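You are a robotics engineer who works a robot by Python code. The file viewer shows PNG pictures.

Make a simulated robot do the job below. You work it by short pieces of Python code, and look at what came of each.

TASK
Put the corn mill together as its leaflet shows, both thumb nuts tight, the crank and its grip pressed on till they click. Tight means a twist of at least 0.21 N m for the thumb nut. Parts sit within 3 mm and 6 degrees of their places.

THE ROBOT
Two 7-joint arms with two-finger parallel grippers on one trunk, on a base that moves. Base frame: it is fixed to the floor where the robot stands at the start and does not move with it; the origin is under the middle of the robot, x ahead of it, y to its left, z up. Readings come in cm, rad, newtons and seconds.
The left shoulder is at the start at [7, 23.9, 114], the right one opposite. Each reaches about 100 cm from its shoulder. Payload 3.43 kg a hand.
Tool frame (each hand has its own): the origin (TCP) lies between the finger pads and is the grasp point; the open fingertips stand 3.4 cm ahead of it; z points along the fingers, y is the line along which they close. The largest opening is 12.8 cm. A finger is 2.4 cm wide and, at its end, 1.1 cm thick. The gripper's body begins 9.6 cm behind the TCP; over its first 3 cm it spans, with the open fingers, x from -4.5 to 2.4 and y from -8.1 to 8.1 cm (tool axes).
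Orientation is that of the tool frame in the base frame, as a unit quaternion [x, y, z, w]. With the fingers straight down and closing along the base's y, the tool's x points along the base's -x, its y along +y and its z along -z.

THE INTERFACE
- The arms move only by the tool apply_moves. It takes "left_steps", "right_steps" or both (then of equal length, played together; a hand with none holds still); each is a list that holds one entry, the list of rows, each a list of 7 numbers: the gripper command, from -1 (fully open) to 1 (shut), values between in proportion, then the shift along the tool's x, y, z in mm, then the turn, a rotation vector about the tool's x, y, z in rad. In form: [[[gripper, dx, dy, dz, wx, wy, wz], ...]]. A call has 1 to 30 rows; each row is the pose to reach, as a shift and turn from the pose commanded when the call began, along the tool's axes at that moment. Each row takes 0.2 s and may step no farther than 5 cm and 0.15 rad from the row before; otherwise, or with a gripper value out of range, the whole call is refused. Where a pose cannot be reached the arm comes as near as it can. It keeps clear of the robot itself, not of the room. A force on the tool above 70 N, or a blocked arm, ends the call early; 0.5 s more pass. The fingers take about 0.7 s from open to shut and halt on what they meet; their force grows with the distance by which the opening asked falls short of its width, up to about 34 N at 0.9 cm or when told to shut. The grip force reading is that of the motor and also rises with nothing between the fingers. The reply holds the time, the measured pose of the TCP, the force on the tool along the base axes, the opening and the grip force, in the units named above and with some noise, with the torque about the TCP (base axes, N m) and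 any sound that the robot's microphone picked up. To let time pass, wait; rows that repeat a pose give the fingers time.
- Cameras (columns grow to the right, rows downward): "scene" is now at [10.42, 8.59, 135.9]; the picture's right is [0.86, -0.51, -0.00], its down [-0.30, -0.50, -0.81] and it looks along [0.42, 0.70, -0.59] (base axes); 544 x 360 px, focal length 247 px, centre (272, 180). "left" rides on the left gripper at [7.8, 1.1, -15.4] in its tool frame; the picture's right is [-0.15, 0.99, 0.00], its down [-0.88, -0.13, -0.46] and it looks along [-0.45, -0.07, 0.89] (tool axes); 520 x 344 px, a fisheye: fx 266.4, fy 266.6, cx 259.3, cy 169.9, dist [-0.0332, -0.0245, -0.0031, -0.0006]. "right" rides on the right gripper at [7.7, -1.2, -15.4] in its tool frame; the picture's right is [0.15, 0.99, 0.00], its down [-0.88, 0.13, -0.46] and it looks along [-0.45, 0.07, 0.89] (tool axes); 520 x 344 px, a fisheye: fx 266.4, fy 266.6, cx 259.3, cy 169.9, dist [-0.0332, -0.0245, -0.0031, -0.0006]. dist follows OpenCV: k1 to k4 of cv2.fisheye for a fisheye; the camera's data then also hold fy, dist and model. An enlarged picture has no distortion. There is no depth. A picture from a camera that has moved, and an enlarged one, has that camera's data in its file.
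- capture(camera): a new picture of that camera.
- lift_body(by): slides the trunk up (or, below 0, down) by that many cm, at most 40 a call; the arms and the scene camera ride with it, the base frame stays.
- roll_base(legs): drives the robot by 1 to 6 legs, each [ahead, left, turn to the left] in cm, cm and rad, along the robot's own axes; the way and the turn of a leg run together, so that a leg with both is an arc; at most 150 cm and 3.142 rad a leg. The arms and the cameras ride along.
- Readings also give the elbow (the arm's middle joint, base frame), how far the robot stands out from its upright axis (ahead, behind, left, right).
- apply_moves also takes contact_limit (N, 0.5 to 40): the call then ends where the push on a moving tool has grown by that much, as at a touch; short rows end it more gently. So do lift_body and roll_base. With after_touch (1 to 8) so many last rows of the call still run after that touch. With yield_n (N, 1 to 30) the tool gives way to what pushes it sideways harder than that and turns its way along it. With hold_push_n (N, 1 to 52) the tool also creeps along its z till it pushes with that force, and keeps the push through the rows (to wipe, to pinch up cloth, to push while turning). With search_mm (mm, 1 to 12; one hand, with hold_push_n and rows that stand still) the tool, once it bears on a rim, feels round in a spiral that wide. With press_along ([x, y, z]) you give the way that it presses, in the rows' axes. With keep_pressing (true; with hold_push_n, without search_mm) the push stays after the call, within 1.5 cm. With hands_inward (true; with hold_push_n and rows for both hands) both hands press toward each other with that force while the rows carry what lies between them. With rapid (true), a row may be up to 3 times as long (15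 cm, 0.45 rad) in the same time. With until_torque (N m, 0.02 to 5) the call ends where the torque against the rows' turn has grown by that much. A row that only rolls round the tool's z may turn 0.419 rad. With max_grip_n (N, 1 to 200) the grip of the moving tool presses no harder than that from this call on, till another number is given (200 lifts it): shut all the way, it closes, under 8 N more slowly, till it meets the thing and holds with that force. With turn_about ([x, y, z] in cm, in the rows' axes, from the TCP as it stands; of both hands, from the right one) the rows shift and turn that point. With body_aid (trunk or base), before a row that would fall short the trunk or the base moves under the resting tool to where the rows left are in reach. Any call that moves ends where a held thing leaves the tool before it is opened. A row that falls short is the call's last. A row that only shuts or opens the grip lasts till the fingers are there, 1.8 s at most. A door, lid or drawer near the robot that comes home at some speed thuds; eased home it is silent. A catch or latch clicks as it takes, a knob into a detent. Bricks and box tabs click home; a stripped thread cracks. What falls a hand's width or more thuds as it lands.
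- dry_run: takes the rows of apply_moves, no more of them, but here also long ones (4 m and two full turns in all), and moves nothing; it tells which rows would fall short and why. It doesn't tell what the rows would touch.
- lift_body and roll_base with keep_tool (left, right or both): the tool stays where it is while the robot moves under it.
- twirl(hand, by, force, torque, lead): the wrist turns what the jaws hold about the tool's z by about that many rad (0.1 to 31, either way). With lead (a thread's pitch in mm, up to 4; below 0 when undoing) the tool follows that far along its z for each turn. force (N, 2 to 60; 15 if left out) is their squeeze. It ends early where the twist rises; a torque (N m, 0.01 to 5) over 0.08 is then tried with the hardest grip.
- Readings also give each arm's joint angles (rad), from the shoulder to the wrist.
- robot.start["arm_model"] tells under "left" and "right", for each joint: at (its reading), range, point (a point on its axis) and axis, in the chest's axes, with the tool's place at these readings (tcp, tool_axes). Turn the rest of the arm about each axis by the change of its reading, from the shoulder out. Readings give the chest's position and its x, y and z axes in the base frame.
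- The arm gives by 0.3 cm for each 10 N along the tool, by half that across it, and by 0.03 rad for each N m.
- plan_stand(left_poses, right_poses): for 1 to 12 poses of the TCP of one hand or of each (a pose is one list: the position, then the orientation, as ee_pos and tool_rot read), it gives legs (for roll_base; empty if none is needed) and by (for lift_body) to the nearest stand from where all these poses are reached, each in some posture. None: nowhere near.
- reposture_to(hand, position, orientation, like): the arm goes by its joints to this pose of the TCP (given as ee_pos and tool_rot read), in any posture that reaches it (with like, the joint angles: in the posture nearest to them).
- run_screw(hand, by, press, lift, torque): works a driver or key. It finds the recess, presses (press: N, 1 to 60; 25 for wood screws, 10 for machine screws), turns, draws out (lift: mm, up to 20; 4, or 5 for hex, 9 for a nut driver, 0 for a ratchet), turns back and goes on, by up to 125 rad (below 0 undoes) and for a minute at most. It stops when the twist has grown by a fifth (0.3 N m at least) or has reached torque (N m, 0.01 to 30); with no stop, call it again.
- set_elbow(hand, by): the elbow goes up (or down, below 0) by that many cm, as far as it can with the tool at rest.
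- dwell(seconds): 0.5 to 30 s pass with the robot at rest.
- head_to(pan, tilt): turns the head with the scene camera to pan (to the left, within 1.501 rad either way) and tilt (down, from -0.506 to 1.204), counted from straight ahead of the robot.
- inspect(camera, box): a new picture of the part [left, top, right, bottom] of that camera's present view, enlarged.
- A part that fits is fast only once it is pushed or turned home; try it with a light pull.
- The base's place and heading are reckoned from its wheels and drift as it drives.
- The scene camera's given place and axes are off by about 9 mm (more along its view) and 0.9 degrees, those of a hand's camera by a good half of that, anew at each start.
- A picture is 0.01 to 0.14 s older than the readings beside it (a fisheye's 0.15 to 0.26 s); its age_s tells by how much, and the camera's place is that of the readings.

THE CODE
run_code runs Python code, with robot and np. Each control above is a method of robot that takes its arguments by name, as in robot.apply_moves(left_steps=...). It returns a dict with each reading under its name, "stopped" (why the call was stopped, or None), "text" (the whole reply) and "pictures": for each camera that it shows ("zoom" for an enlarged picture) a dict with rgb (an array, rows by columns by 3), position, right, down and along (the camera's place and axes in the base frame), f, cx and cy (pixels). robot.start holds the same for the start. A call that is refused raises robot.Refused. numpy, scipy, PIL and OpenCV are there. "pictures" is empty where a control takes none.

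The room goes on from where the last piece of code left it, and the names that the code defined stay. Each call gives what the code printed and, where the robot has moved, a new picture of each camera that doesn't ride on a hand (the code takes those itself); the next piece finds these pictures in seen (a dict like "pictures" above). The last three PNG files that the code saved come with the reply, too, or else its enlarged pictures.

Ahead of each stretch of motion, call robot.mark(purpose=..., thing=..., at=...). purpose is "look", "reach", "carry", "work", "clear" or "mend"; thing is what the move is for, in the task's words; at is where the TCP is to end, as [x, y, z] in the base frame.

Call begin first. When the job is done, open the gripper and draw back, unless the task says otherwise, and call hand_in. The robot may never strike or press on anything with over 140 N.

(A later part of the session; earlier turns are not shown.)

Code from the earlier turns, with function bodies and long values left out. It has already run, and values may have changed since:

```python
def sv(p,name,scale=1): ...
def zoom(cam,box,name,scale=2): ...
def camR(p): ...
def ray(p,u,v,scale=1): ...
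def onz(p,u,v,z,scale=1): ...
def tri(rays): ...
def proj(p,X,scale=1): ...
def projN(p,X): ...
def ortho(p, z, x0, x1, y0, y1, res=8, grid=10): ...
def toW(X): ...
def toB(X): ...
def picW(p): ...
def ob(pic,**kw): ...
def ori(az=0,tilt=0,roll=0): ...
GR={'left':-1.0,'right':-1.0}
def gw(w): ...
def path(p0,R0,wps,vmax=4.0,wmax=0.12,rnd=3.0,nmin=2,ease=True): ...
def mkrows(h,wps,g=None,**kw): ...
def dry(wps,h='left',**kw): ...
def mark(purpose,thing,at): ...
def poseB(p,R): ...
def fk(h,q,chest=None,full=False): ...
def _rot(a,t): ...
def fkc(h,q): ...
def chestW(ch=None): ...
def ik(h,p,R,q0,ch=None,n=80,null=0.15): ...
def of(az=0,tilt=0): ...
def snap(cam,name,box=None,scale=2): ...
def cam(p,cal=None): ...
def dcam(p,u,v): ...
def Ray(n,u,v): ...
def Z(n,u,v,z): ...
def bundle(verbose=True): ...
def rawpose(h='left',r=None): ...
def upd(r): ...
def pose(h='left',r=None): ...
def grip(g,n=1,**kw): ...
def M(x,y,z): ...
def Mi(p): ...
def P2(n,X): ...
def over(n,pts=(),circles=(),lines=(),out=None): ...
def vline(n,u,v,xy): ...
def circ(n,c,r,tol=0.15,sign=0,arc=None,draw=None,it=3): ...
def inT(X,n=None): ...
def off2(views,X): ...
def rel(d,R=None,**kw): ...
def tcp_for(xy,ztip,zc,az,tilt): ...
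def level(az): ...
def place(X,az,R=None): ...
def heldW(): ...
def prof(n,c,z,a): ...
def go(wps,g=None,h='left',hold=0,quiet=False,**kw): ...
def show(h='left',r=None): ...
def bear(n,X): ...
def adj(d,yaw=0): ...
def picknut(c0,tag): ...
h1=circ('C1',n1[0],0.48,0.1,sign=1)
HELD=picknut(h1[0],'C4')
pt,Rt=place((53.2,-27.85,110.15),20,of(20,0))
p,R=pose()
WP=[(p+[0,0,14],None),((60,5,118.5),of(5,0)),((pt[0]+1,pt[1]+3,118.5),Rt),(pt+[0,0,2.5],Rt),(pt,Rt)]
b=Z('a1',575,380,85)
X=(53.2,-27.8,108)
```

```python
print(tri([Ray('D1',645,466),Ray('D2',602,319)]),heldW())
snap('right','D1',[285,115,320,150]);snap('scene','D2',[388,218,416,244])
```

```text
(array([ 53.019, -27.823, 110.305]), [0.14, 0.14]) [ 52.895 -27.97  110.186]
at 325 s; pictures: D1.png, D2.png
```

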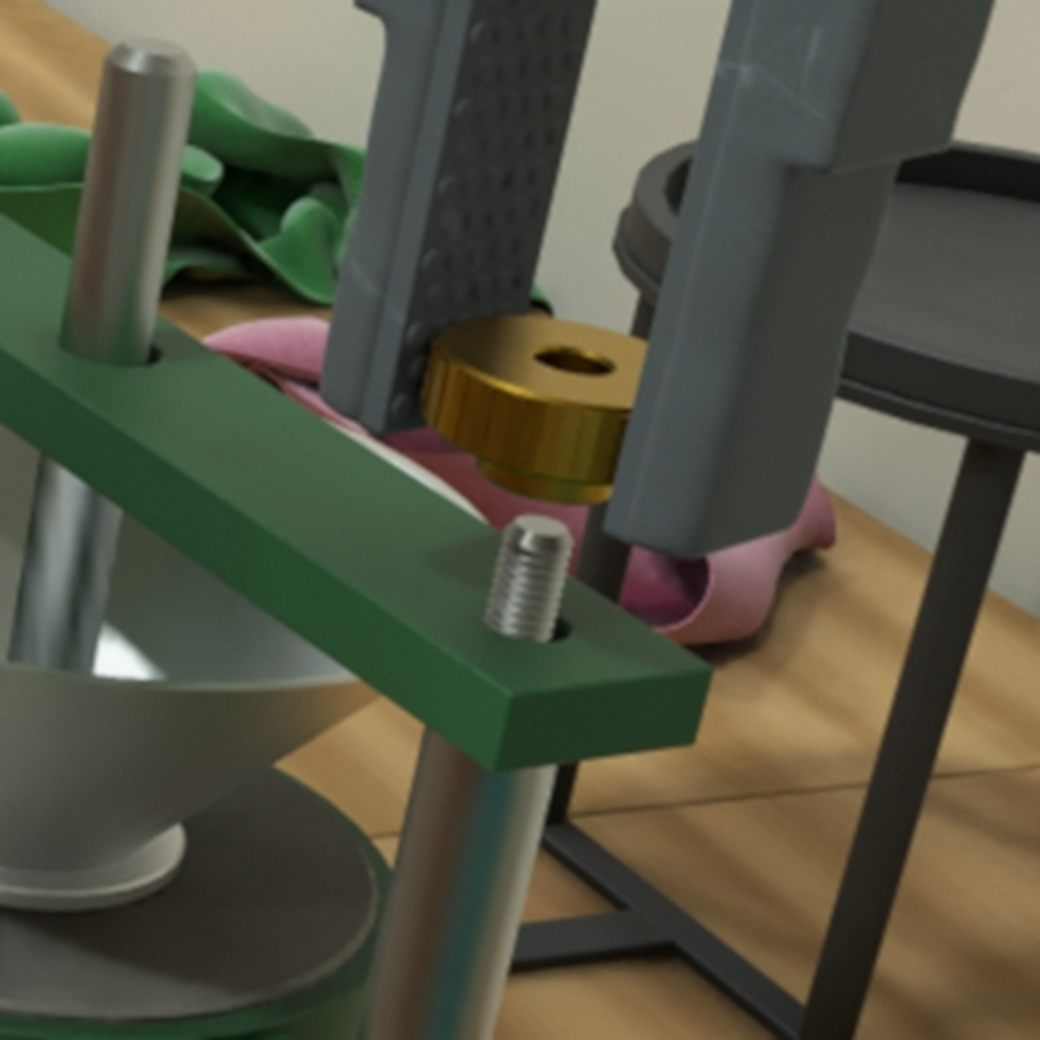

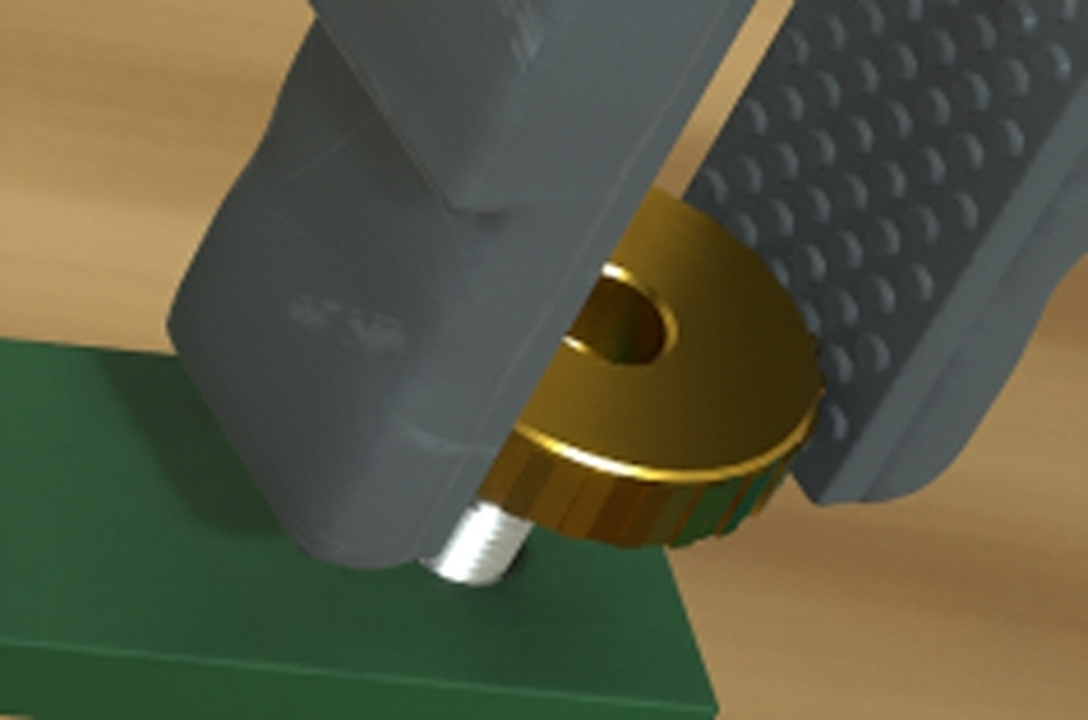

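```python
o=off2([('D1',(574,359),(540,527)),('D2',(612,314),(466,553))],X);print(o)
assert np.linalg.norm(o[0])<0.15
d=-o[0]
p,R=pose()
r=go([(p+[d[0],d[1],-0.4],None),(p+[d[0],d[1],-1.6],None)],vmax=0.2,ease=False,rnd=0,contact_limit=3)
print(heldW())
snap('right','D1',[285,115,320,150]);snap('left','D3',[205,90,315,200])
```

```text
(array([-0.064,  0.005]), array([ 0.053, -0.028]), array([[-0.785,  0.619],
       [ 0.502,  0.865]]))
t 326.8 p [ 53.168 -28.063 111.784] az/tilt/side 20.22 -0.53 0.13 F [-2.5  1.3 -1.3] T [0.026 0.032 0.01 ] w 2.93 gf 19.8 
   q [1.613, -0.138, -1.52, 1.456, -1.527, 1.618, 1.948] ["stopped in row 6 (left hand): the force on the tool changed by as much as was asked; the commanded pose now lies on the row's line, as far along as the tool got"]
[ 53.057 -28.085 109.537]
at 327 s; pictures: scene, D1.png, D3.png
```

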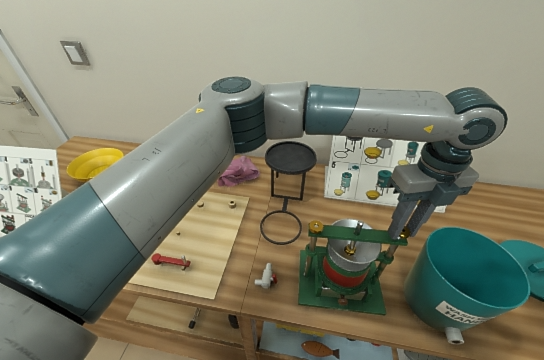

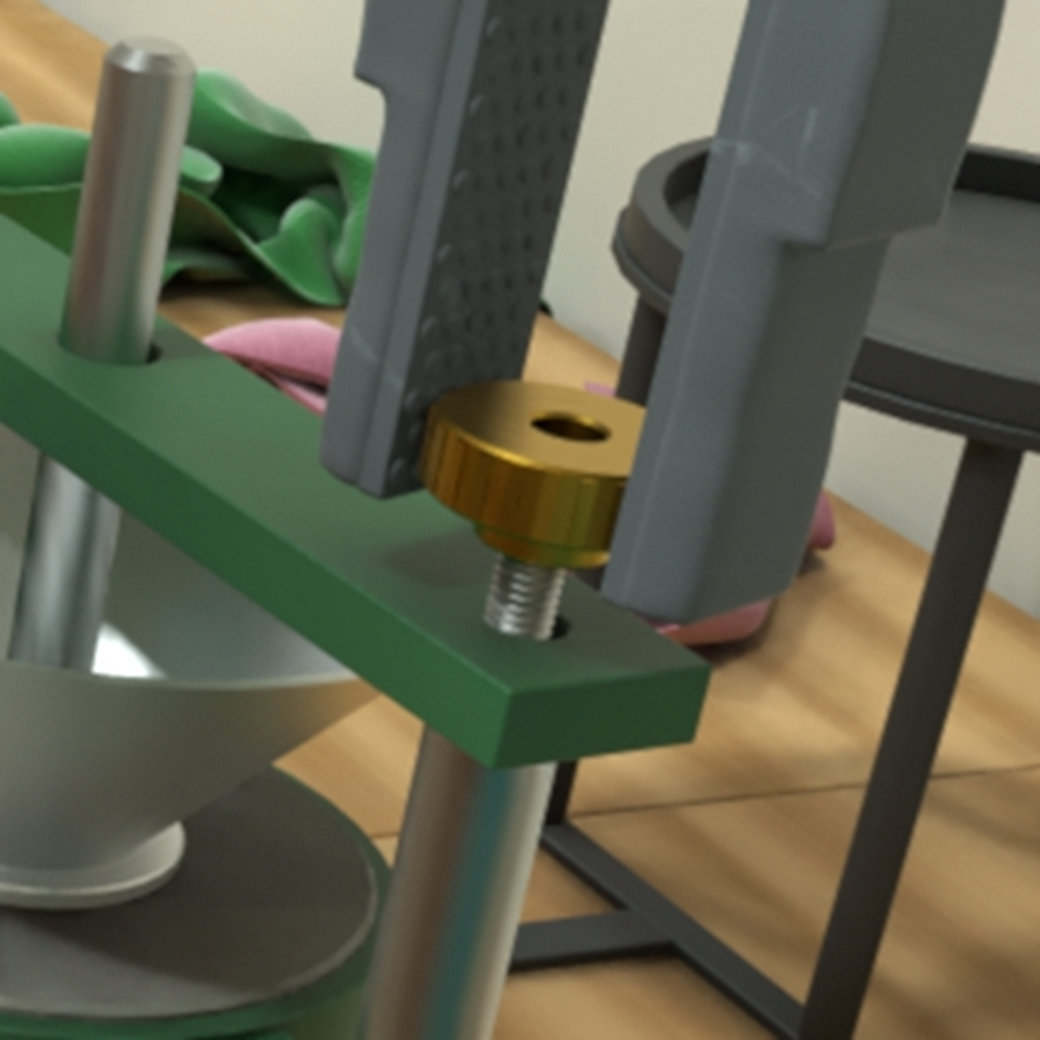

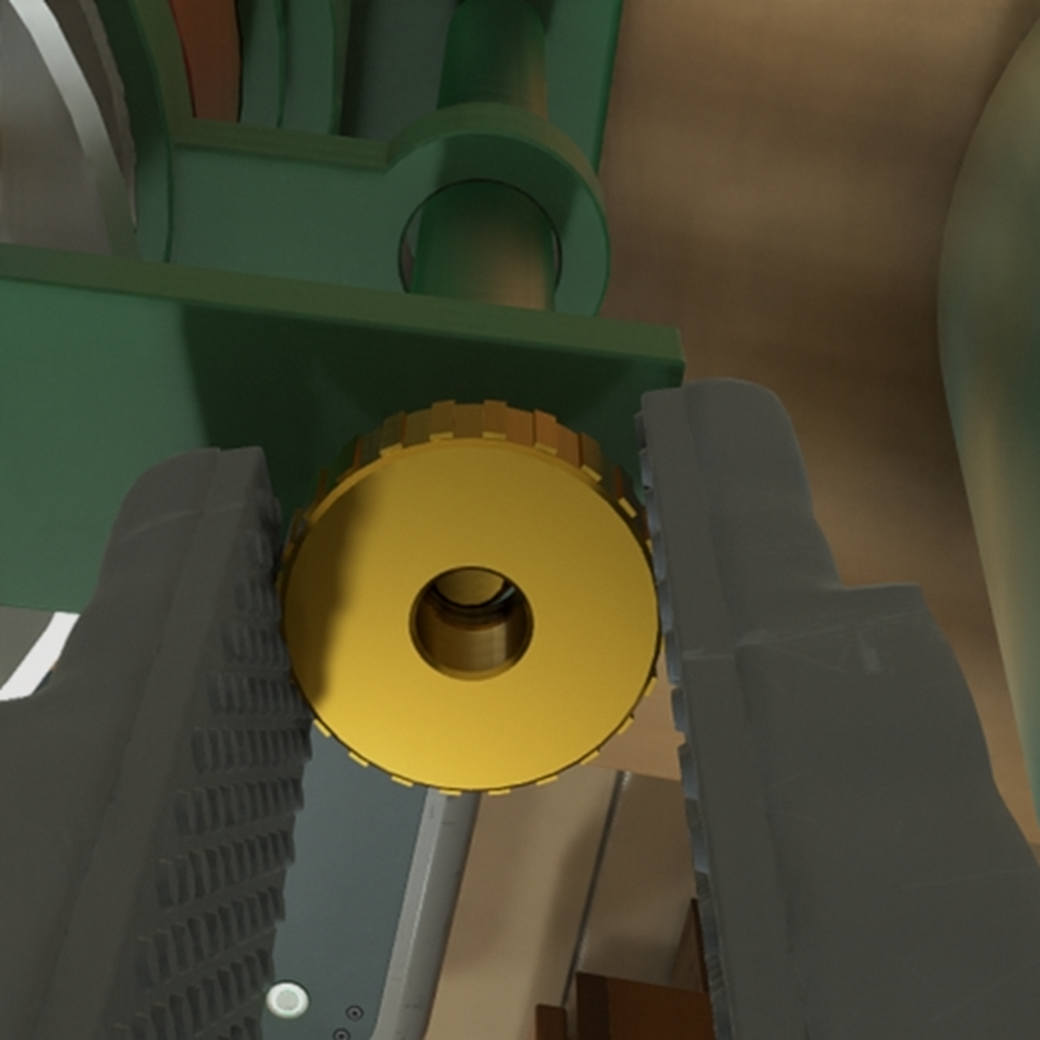

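```python
p,R=pose()
r=go([(p+[-0.06,0.04,-0.2],None),(p+[-0.06,0.04,-0.9],None)],vmax=0.2,ease=False,rnd=0,contact_limit=5)
print(heldW())
snap('right','D1',[285,115,320,150])
```

```text
t 328.6 p [ 53.194 -27.894 111.045] az/tilt/side 20.24 -0.39 0.10 F [-0.   1.2 -0.6] T [ 0.052  0.014 -0.01 ] w 2.93 gf 19.7 
   q [1.604, -0.136, -1.527, 1.464, -1.538, 1.611, 1.953] ["stopped in row 5 (left hand): the force on the tool changed by as much as was asked; the commanded pose now lies on the row's line, as far along as the tool got"]
[ 53.089 -27.915 108.797]
at 329 s; pictures: scene, D1.png
```

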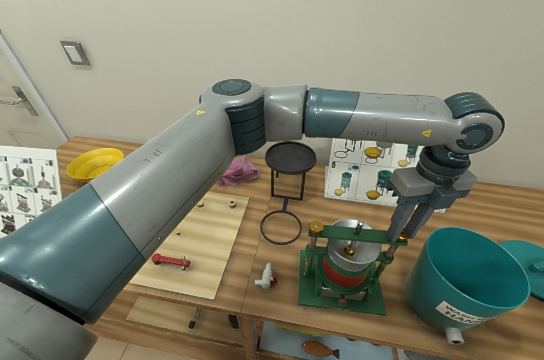

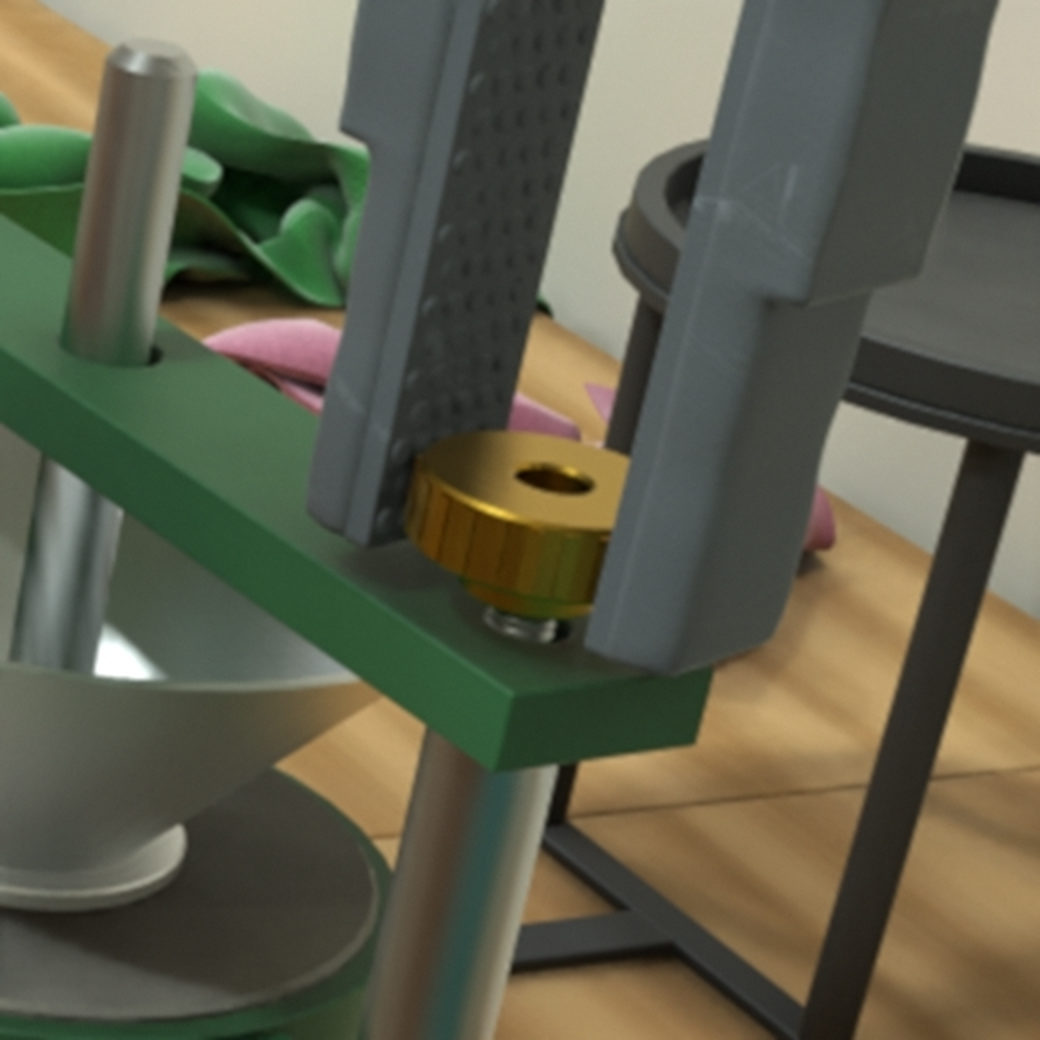

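```python
mark('work','thumb nut',pose()[0]-[0,0,0.4])
r=upd(robot.twirl(hand='left',by=28,force=15,torque=0.3,lead=1.25));print(r['text']);show()
snap('right','D1',[235,85,345,175])
```

```text
time_s: 382.1
left_ee_pos: [66.48, 35.76, 110.75]
left_tool_rot: [0.977, -0.211, -0.001, 0.007]
left_contact_force: [0.3, -0.2, 1.2]
left_mean force: [0.07, 0.19, -0.07]
left_torque: [-0.01, 0.02, 0.05]
left_gripper_width: 4.53
left_gripper_force: 0.1
left_joint angles: [1.644, -0.133, -1.588, 1.466, -1.485, 1.546, 0.246]
left_elbow: [37.62, 54.51, 134.77]
right_ee_pos: [71.72, 8.91, 115.59]
right_tool_rot: [0.378, 0.618, 0.357, -0.589]
right_contact_force: [1.1, 0.0, 1.0]
right_mean force: [-0.18, -0.38, 0.0]
right_torque: [-0.01, -0.01, 0.03]
right_gripper_width: 12.8
right_gripper_force: 0.0
right_joint angles: [1.824, 2.077, -2.155, 2.169, -0.216, 0.963, -1.808]
right_elbow: [64.15, -39.24, 125.51]
trunk travel left (down, up): [-79.8, 14.2]
robot x, y, heading: [20.32, 6.18, 0.925]
stands out: [58.3, 29.9, 30.3, 70.4]
chest position: [20.73, 6.33, 131.79]
chest axes: [[0.6005, 0.7996, -0.0024], [-0.7996, 0.6005, 0.0028], [0.0037, 0.0003, 1.0]]
head pan, tilt: [0.202, 0.721]
fingers rolled: 20.508
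strokes: 9
stopped: the twist at the wrist rose to the torque asked for
t 382.1 p [ 53.109 -28.059 110.677] az/tilt/side -77.45 -0.09 -0.80 F [ 0.  -0.4  1.2] T [0.01 0.02 0.05] w 4.53 gf 0.1 
   q [1.644, -0.133, -1.588, 1.466, -1.485, 1.546, 0.246] ['fingers rolled: 20.508', 'strokes: 9', 'stopped: the twist at the wrist rose to the torque asked for']
at 382 s; pictures: scene, D1.png
```

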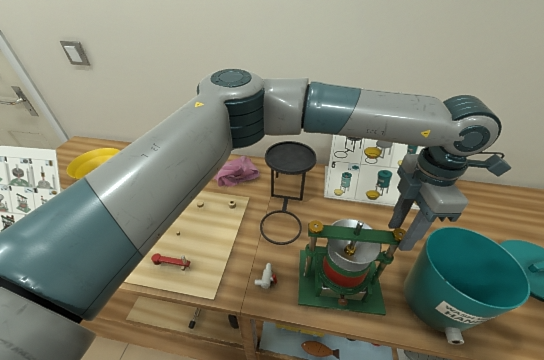

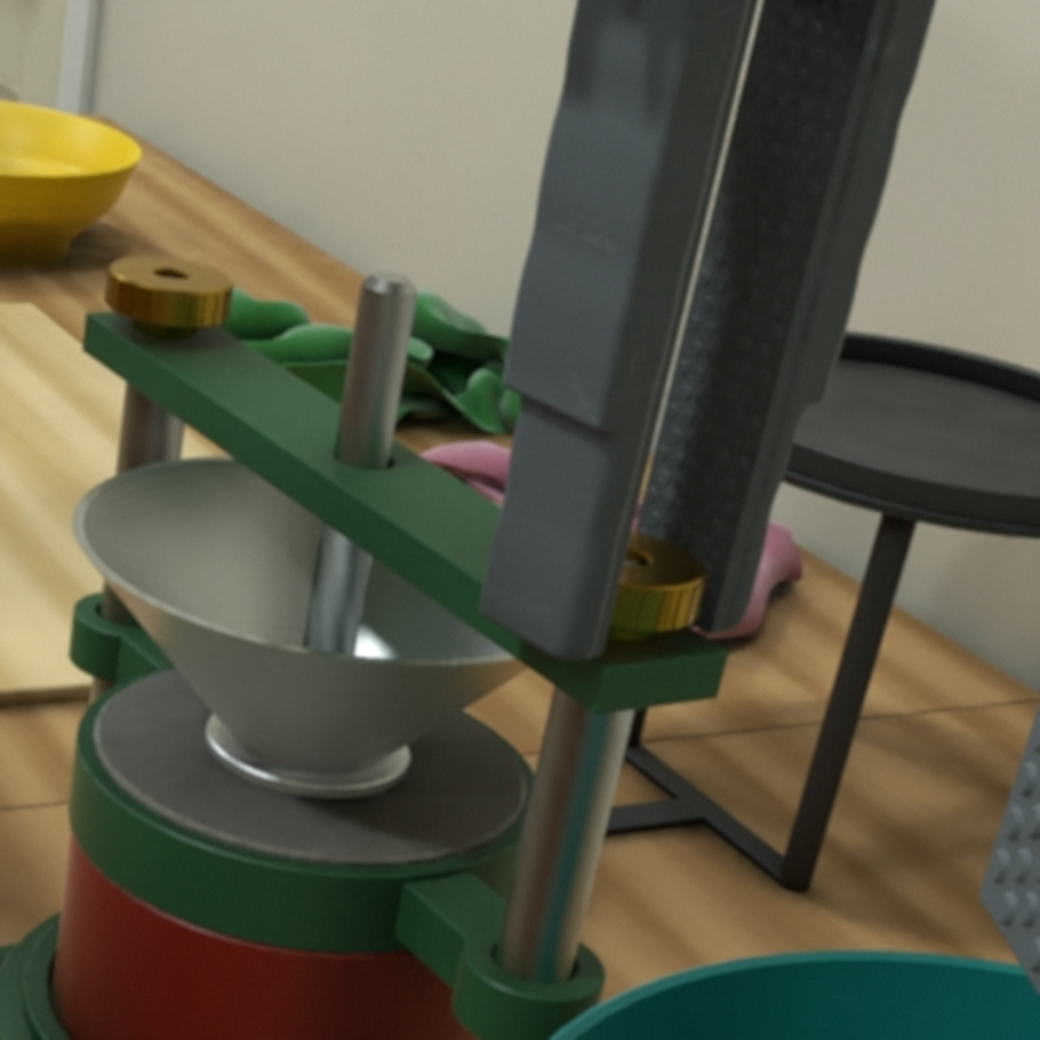

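```python
GR['left']=gw(4.55)
p,R=pose();hub0=np.array([47.73,33.17,87.86]);Rk=of(-89.1,0)
ph=np.r_[hub0[:2],92.6]
WP=[(p+[0,0,7.5],None),((55,-15,118),of(-80,0)),((55,3,115),of(-84,0)),((48.5,32,99),Rk),(ph+[0,0,2],Rk),(ph,Rk)]
print(dry(WP))
mark('reach','crank',np.r_[hub0[:2],89.35])
go(WP,g=gw(4.9))
snap('left','E1');snap('left','E2',[205,70,315,180])
```

```text
22 rows: every row is in reach
{'stopped': None, 'text': 'every row is in reach', 'every row is in reach': '', 'pictures': {}}
t 387.7 p [47.129 33.106 92.541] az/tilt/side -88.52 0.15 0.05 F [-1.2  0.1  0.5] T [ 0.006 -0.008 -0.01 ] w 4.93 gf 0.0 
   q [1.292, 1.276, -1.7, 2.082, -1.847, 1.265, -0.695] []
at 388 s; pictures: scene, E1.png, E2.png
```

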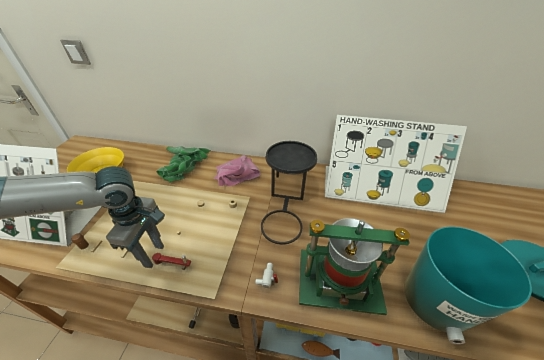

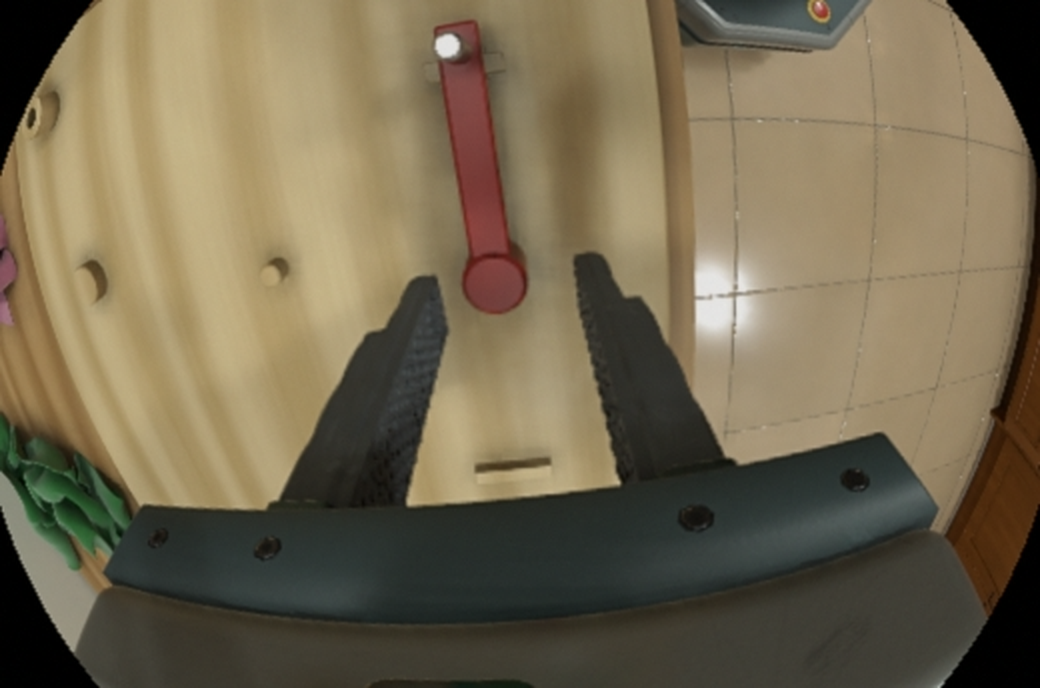

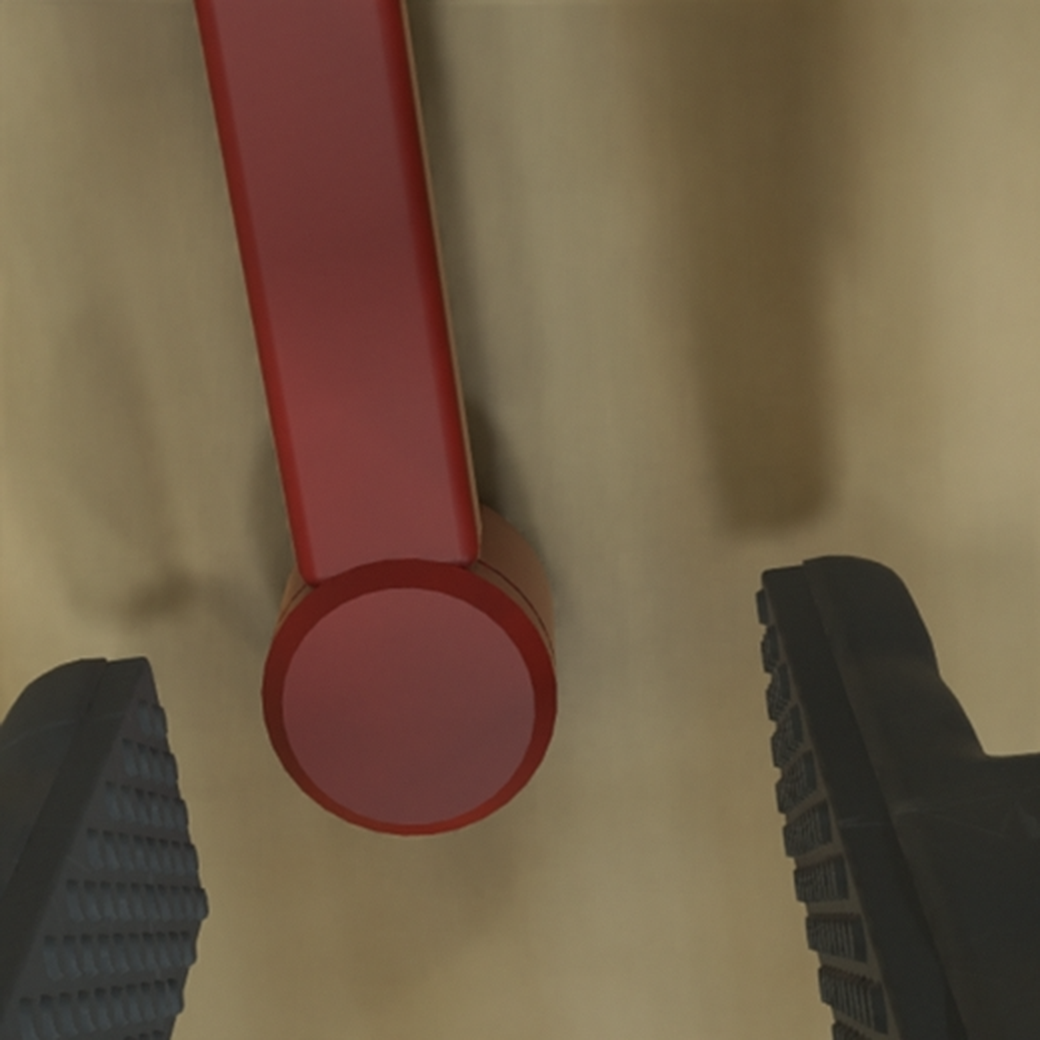

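```python
c=Z('E2',408,706,87.86);k1=circ('E2',c,1.12,0.12);print(c,k1,inT(k1[0]))
pin=Z('E1',447,46,90.72);d=pin-k1[0];print(pin,np.hypot(*d[:2]),np.degrees(np.arctan2(d[1],d[0])))
snap('scene','E3',[0,195,80,255]);snap('right','D1',[235,85,345,175]);snap('scene','E4',[60,220,200,290])
```

```text
[47.747 33.145 87.86 ] (array([47.751, 33.174, 87.86 ]), 1.11, 144) [-0.064 -0.619  4.681]
[47.903 24.118 90.72 ] 9.057328272546727 -89.03688707511597
at 388 s; pictures: E3.png, D1.png, E4.png
```

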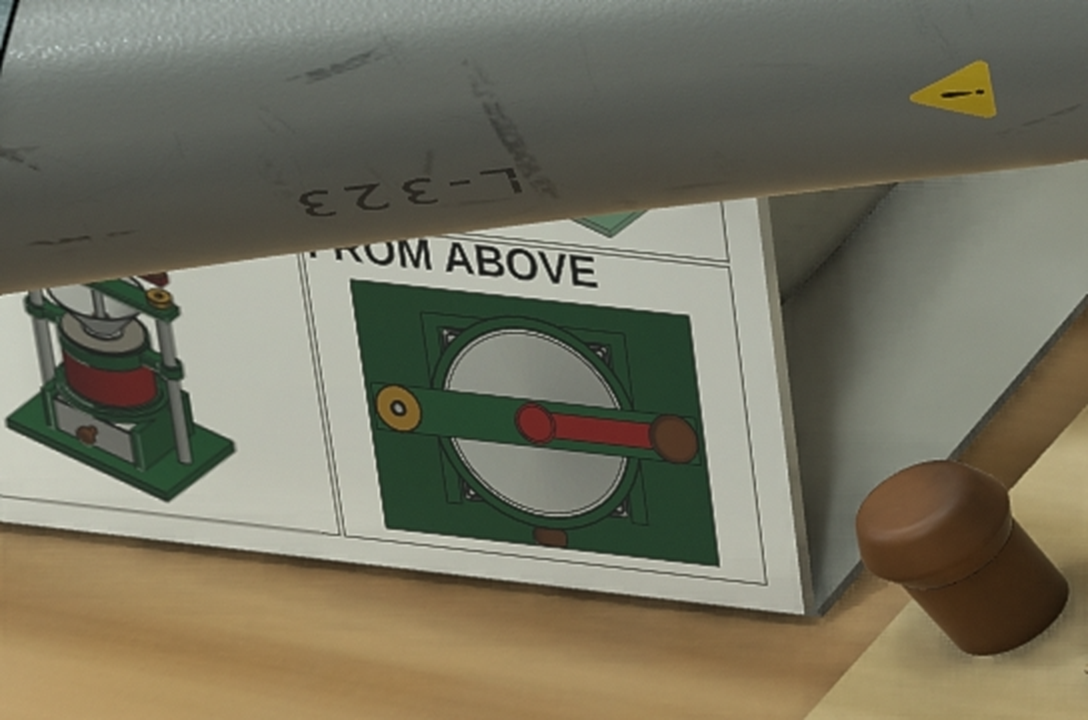

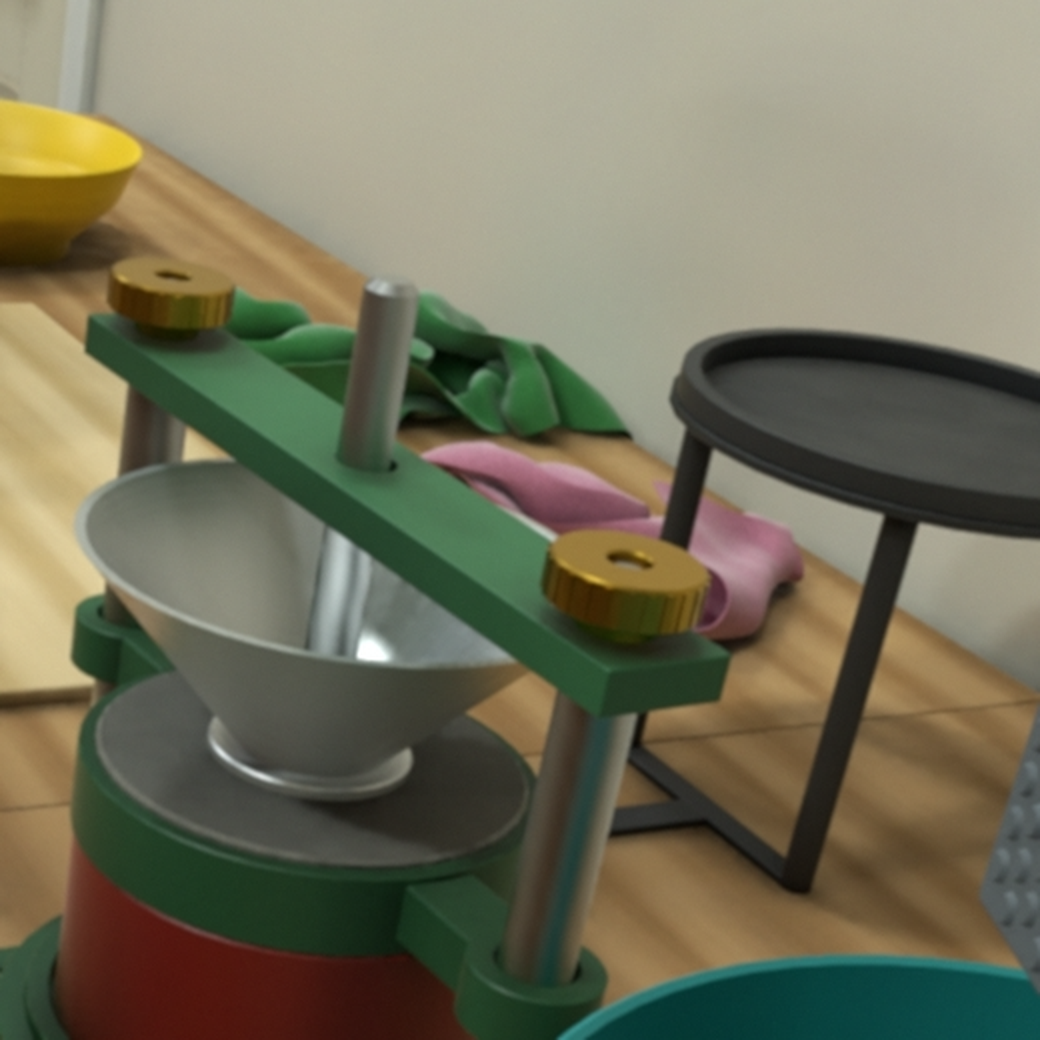

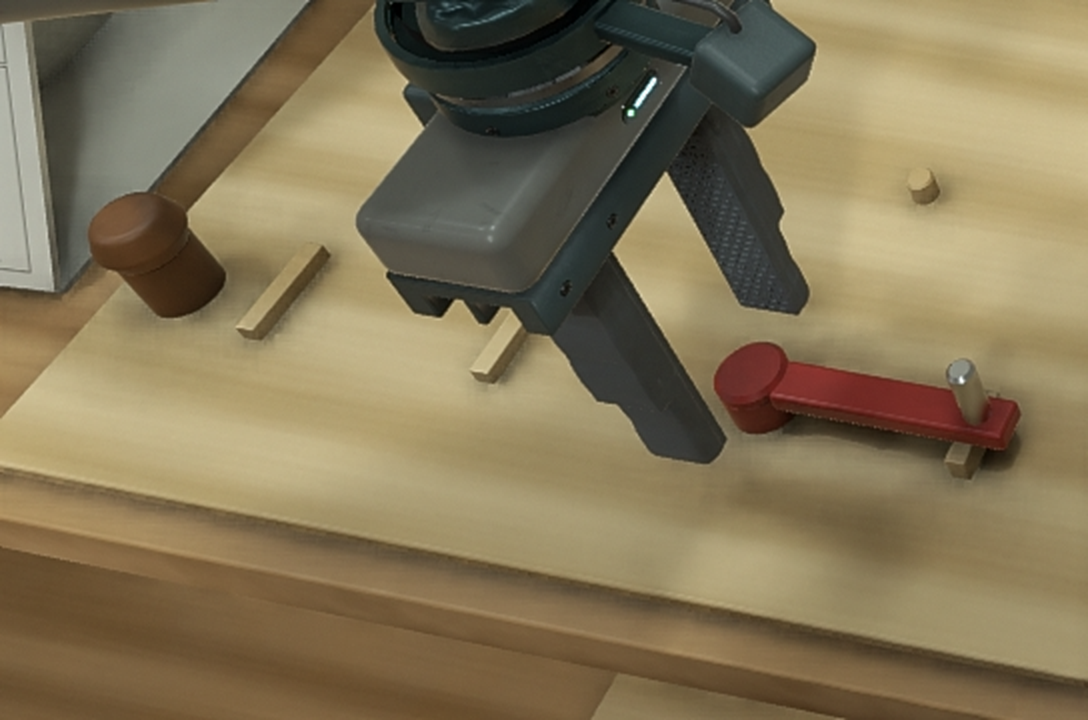

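```python
c0=k1[0]
go([((c0[0],c0[1],91.4),of(-89.0,0)),((c0[0],c0[1],89.35),of(-89.0,0))],vmax=0.7,hold=1)
snap('left','E2',[205,90,315,200],0);k2=circ('E2',c0,1.11,0.3);k2=circ('E2',k2[0],1.11,0.08);t=inT(k2[0]);print(k2,t)
assert k2[2]>90 and abs(t[0])<0.25 and abs(t[1])<0.4
grip(1,max_grip_n=200)
snap('left','E1');snap('left','E2',[205,90,315,200])
```

```text
t 389.3 p [47.98  33.229 89.107] az/tilt/side -89.14 0.17 -0.01 F [-1.   1.2  1.6] T [0.016 0.062 0.   ] w 4.93 gf 0.0 
   q [1.257, 1.236, -1.744, 2.016, -1.883, 1.196, -0.707] []
(array([47.768, 33.161, 87.86 ]), 1.122, 93) [0.061 0.214 1.248]
t 389.9 p [48.063 32.981 89.235] az/tilt/side -89.14 0.03 -0.03 F [-0.8 -0.3  3.4] T [-0.008 -0.056  0.   ] w 2.52 gf 34.0 
   q [1.257, 1.234, -1.744, 2.018, -1.885, 1.199, -0.703] []
at 390 s; pictures: scene, E1.png, E2.png
```

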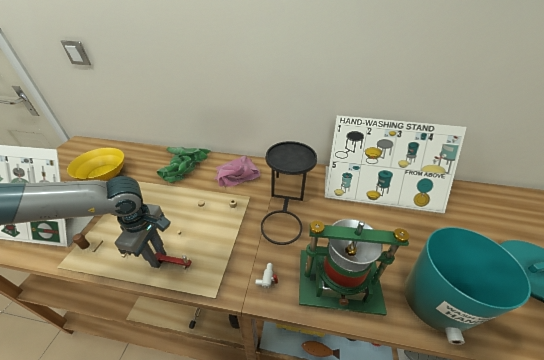

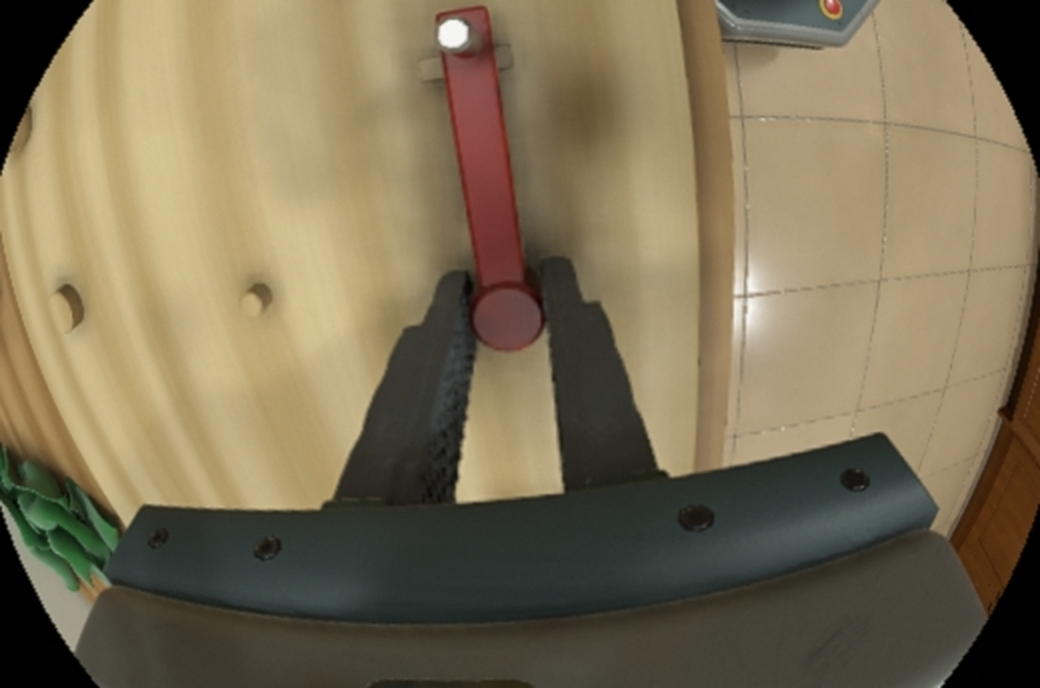

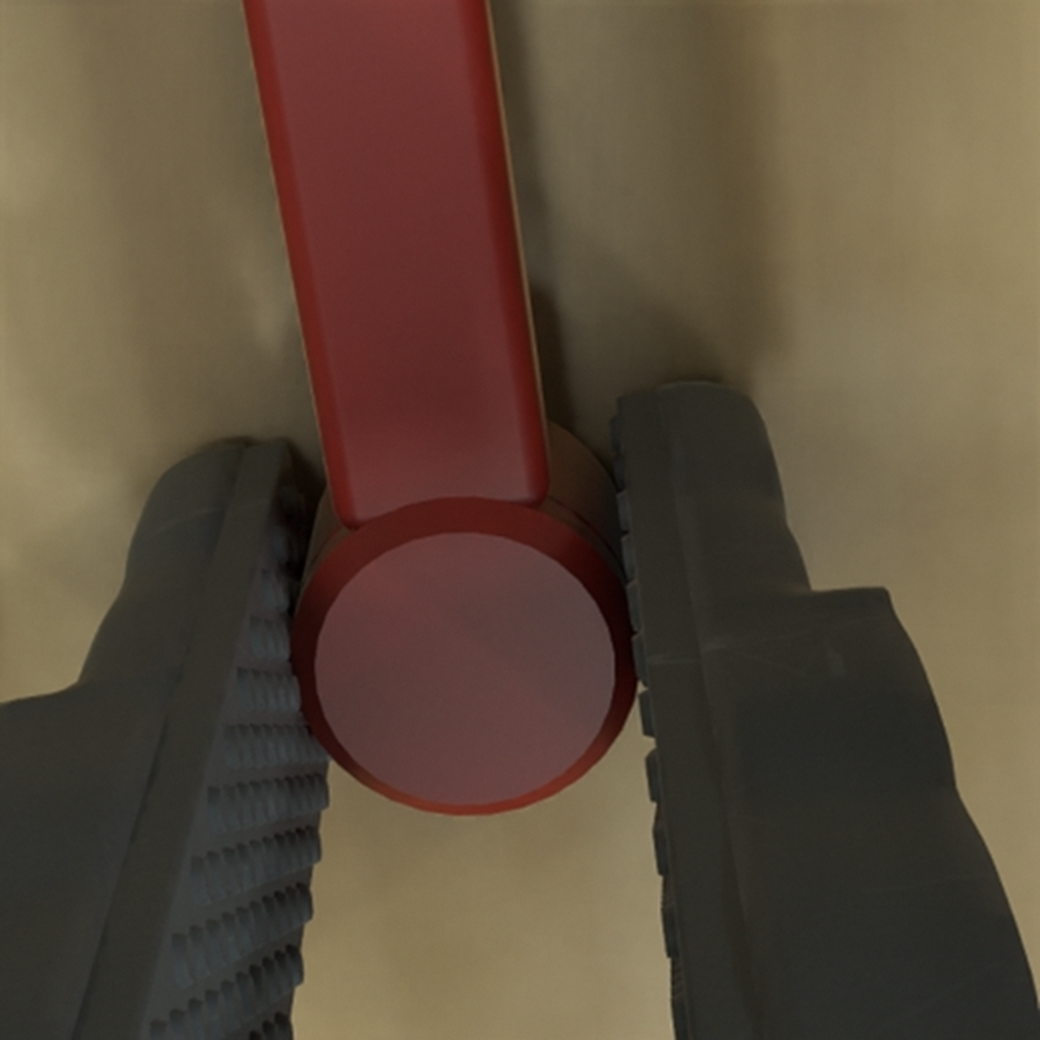

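```python
k2=circ('E2',Z('E2',465,668,87.86),1.11,0.08);pin=Z('E1',452,33,90.72);d=pin-k2[0];ya=np.degrees(np.arctan2(d[1],d[0]));print(k2,inT(k2[0]),ya,np.hypot(*d[:2]))
p,R=pose()
HELD=dict(c=inT(k2[0]),up=R.T@np.array([0,0,1.]),pin=inT(pin))
az=-89.14+(-90+4.66-ya);print(az)
pt,Rt=place((52.55,-18.85,113.75),az,of(az,0))
WP=[(p+[0,0,11],None),((55,10,117),of(-87,0)),((54,-6,118.5),Rt),(pt+[0,0,3],Rt),(pt,Rt)]
print(dry(WP))
mark('carry','crank',pt)
go(WP);print(heldW())
snap('right','D1',[245,85,315,145]);snap('scene','D2',[335,190,425,255]);snap('left','D3')
```

```text
(array([48.105, 33.069, 87.86 ]), 1.105, 144) [-0.088 -0.044  1.375] -89.53141613505547 9.038281828847106
-84.94858386494454
21 rows: every row is in reach
{'stopped': None, 'text': 'every row is in reach', 'every row is in reach': '', 'pictures': {}}
t 395.4 p [ 52.499 -18.649 115.048] az/tilt/side -85.09 -0.14 -0.08 F [ 1.2  0.  -1.2] T [-0.024  0.032  0.02 ] w 2.55 gf 33.8 
   q [1.698, 0.08, -1.532, 1.723, -1.44, 1.6, 0.162] []
[ 52.533 -18.554 113.672]
at 395 s; pictures: scene, D1.png, D2.png, D3.png
```

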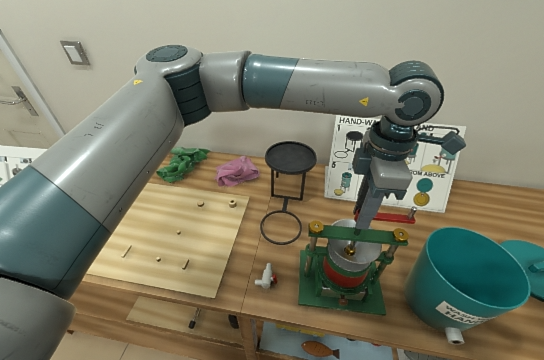

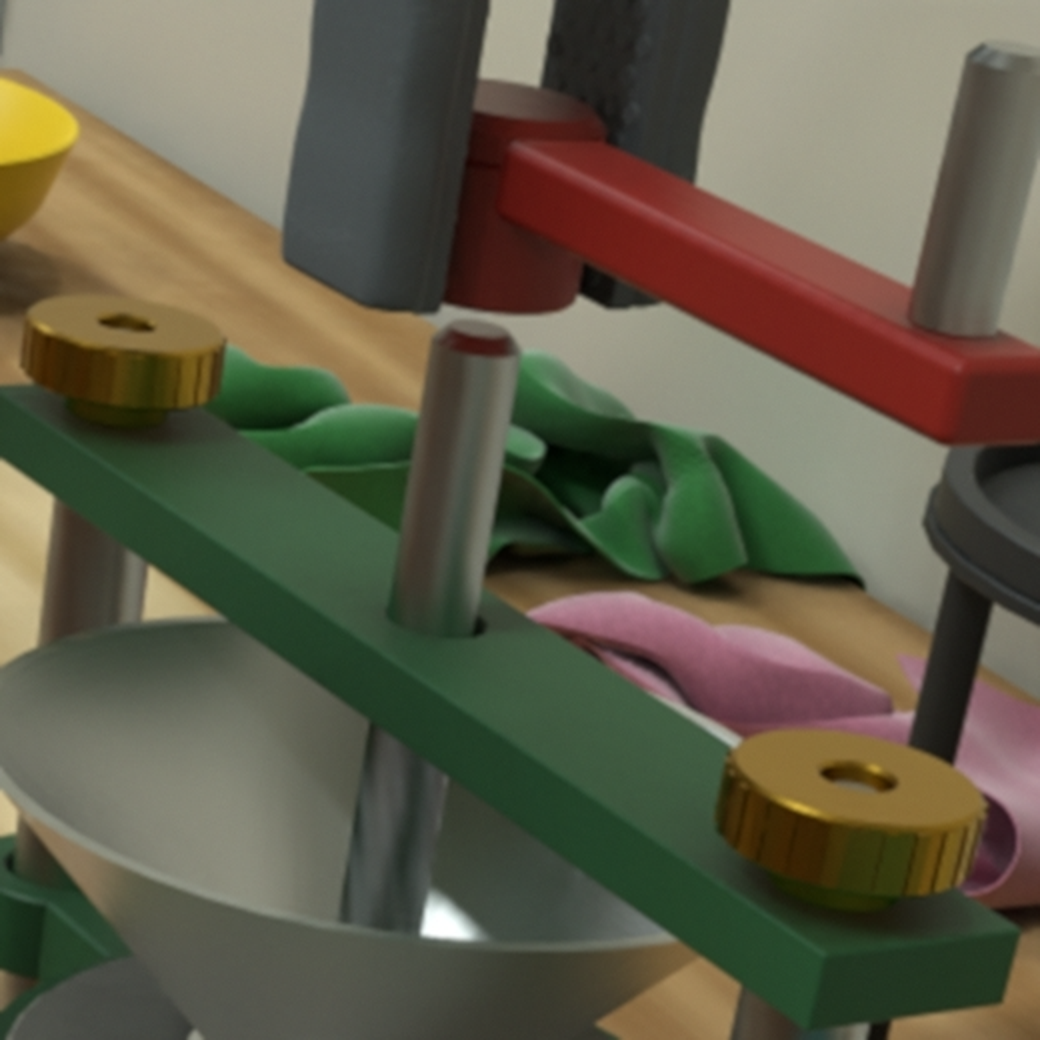

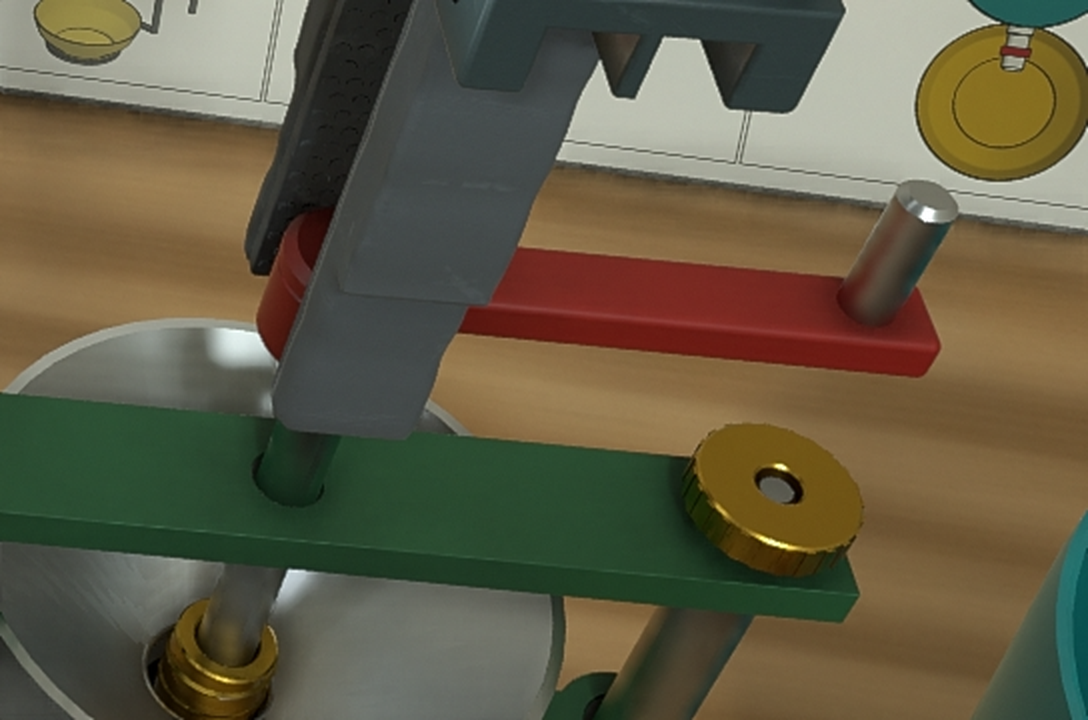

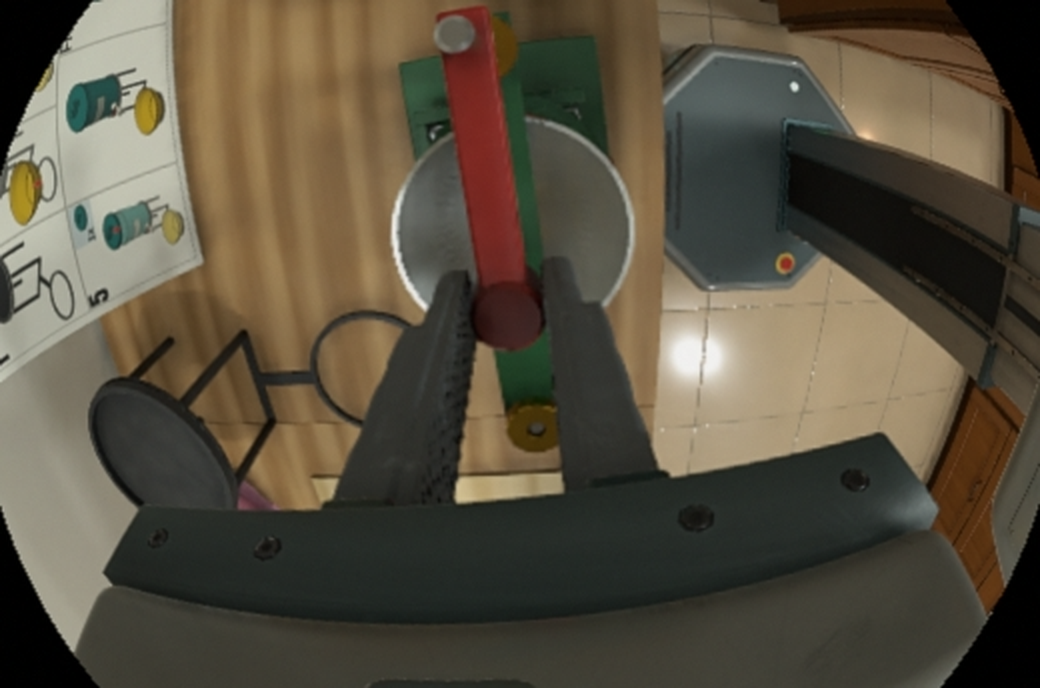

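```python
S=np.array([52.5,-18.8,110.8])
def lat(n,u,v,X=S):
    o,d=Ray(n,u,v);d=d[:2]/np.linalg.norm(d[:2]);return float(np.dot(o[:2]-np.array(X[:2]),[-d[1],d[0]])),np.array([-d[1],d[0]])
for n,uv in [('D1',(578,290)),('D1',(606,128)),('D1',(519,355)),('D1',(431,345)),('D2',(258,310)),('D2',(283,240)),('D2',(261,455)),('D2',(323,485))]: print(n,uv,lat(n,*uv))
print('pin',tri([Ray('D1',1006,49),Ray('D2',928,196)]),'nut',tri([Ray('D1',859,775),Ray('D2',779,484)]))
print(off2([('D1',(1006,49),(859,775)),('D2',(928,196),(779,484))],(53.2,-27.8)))
snap('right','D4',[262,86,296,120]);snap('scene','D5',[346,205,384,240]);snap('left','D6',[225,165,300,240])
```

```text
D1 (578, 290) (-1.2412568603087792, array([-0.843,  0.538]))
D1 (606, 128) (-1.2270637688631099, array([-0.843,  0.538]))
D1 (519, 355) (-0.6330436978035244, array([-0.85 ,  0.527]))
D1 (431, 345) (0.5240176205246638, array([-0.862,  0.507]))
D2 (258, 310) (1.541273793477754, array([0.283, 0.959]))
D2 (283, 240) (1.5374649533914273, array([0.283, 0.959]))
D2 (261, 455) (0.5845009714199481, array([0.307, 0.952]))
D2 (323, 485) (-0.6802009738920817, array([0.339, 0.941]))
pin (array([ 53.205, -27.482, 116.567]), [0.01, 0.01]) nut (array([ 53.213, -27.791, 108.391]), [0.04, 0.04])
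(array([-0.02 ,  0.324]), array([0.216, 0.271]), array([[-0.785,  0.619],
       [ 0.501,  0.865]]))
at 395 s; pictures: D4.png, D5.png, D6.png
```

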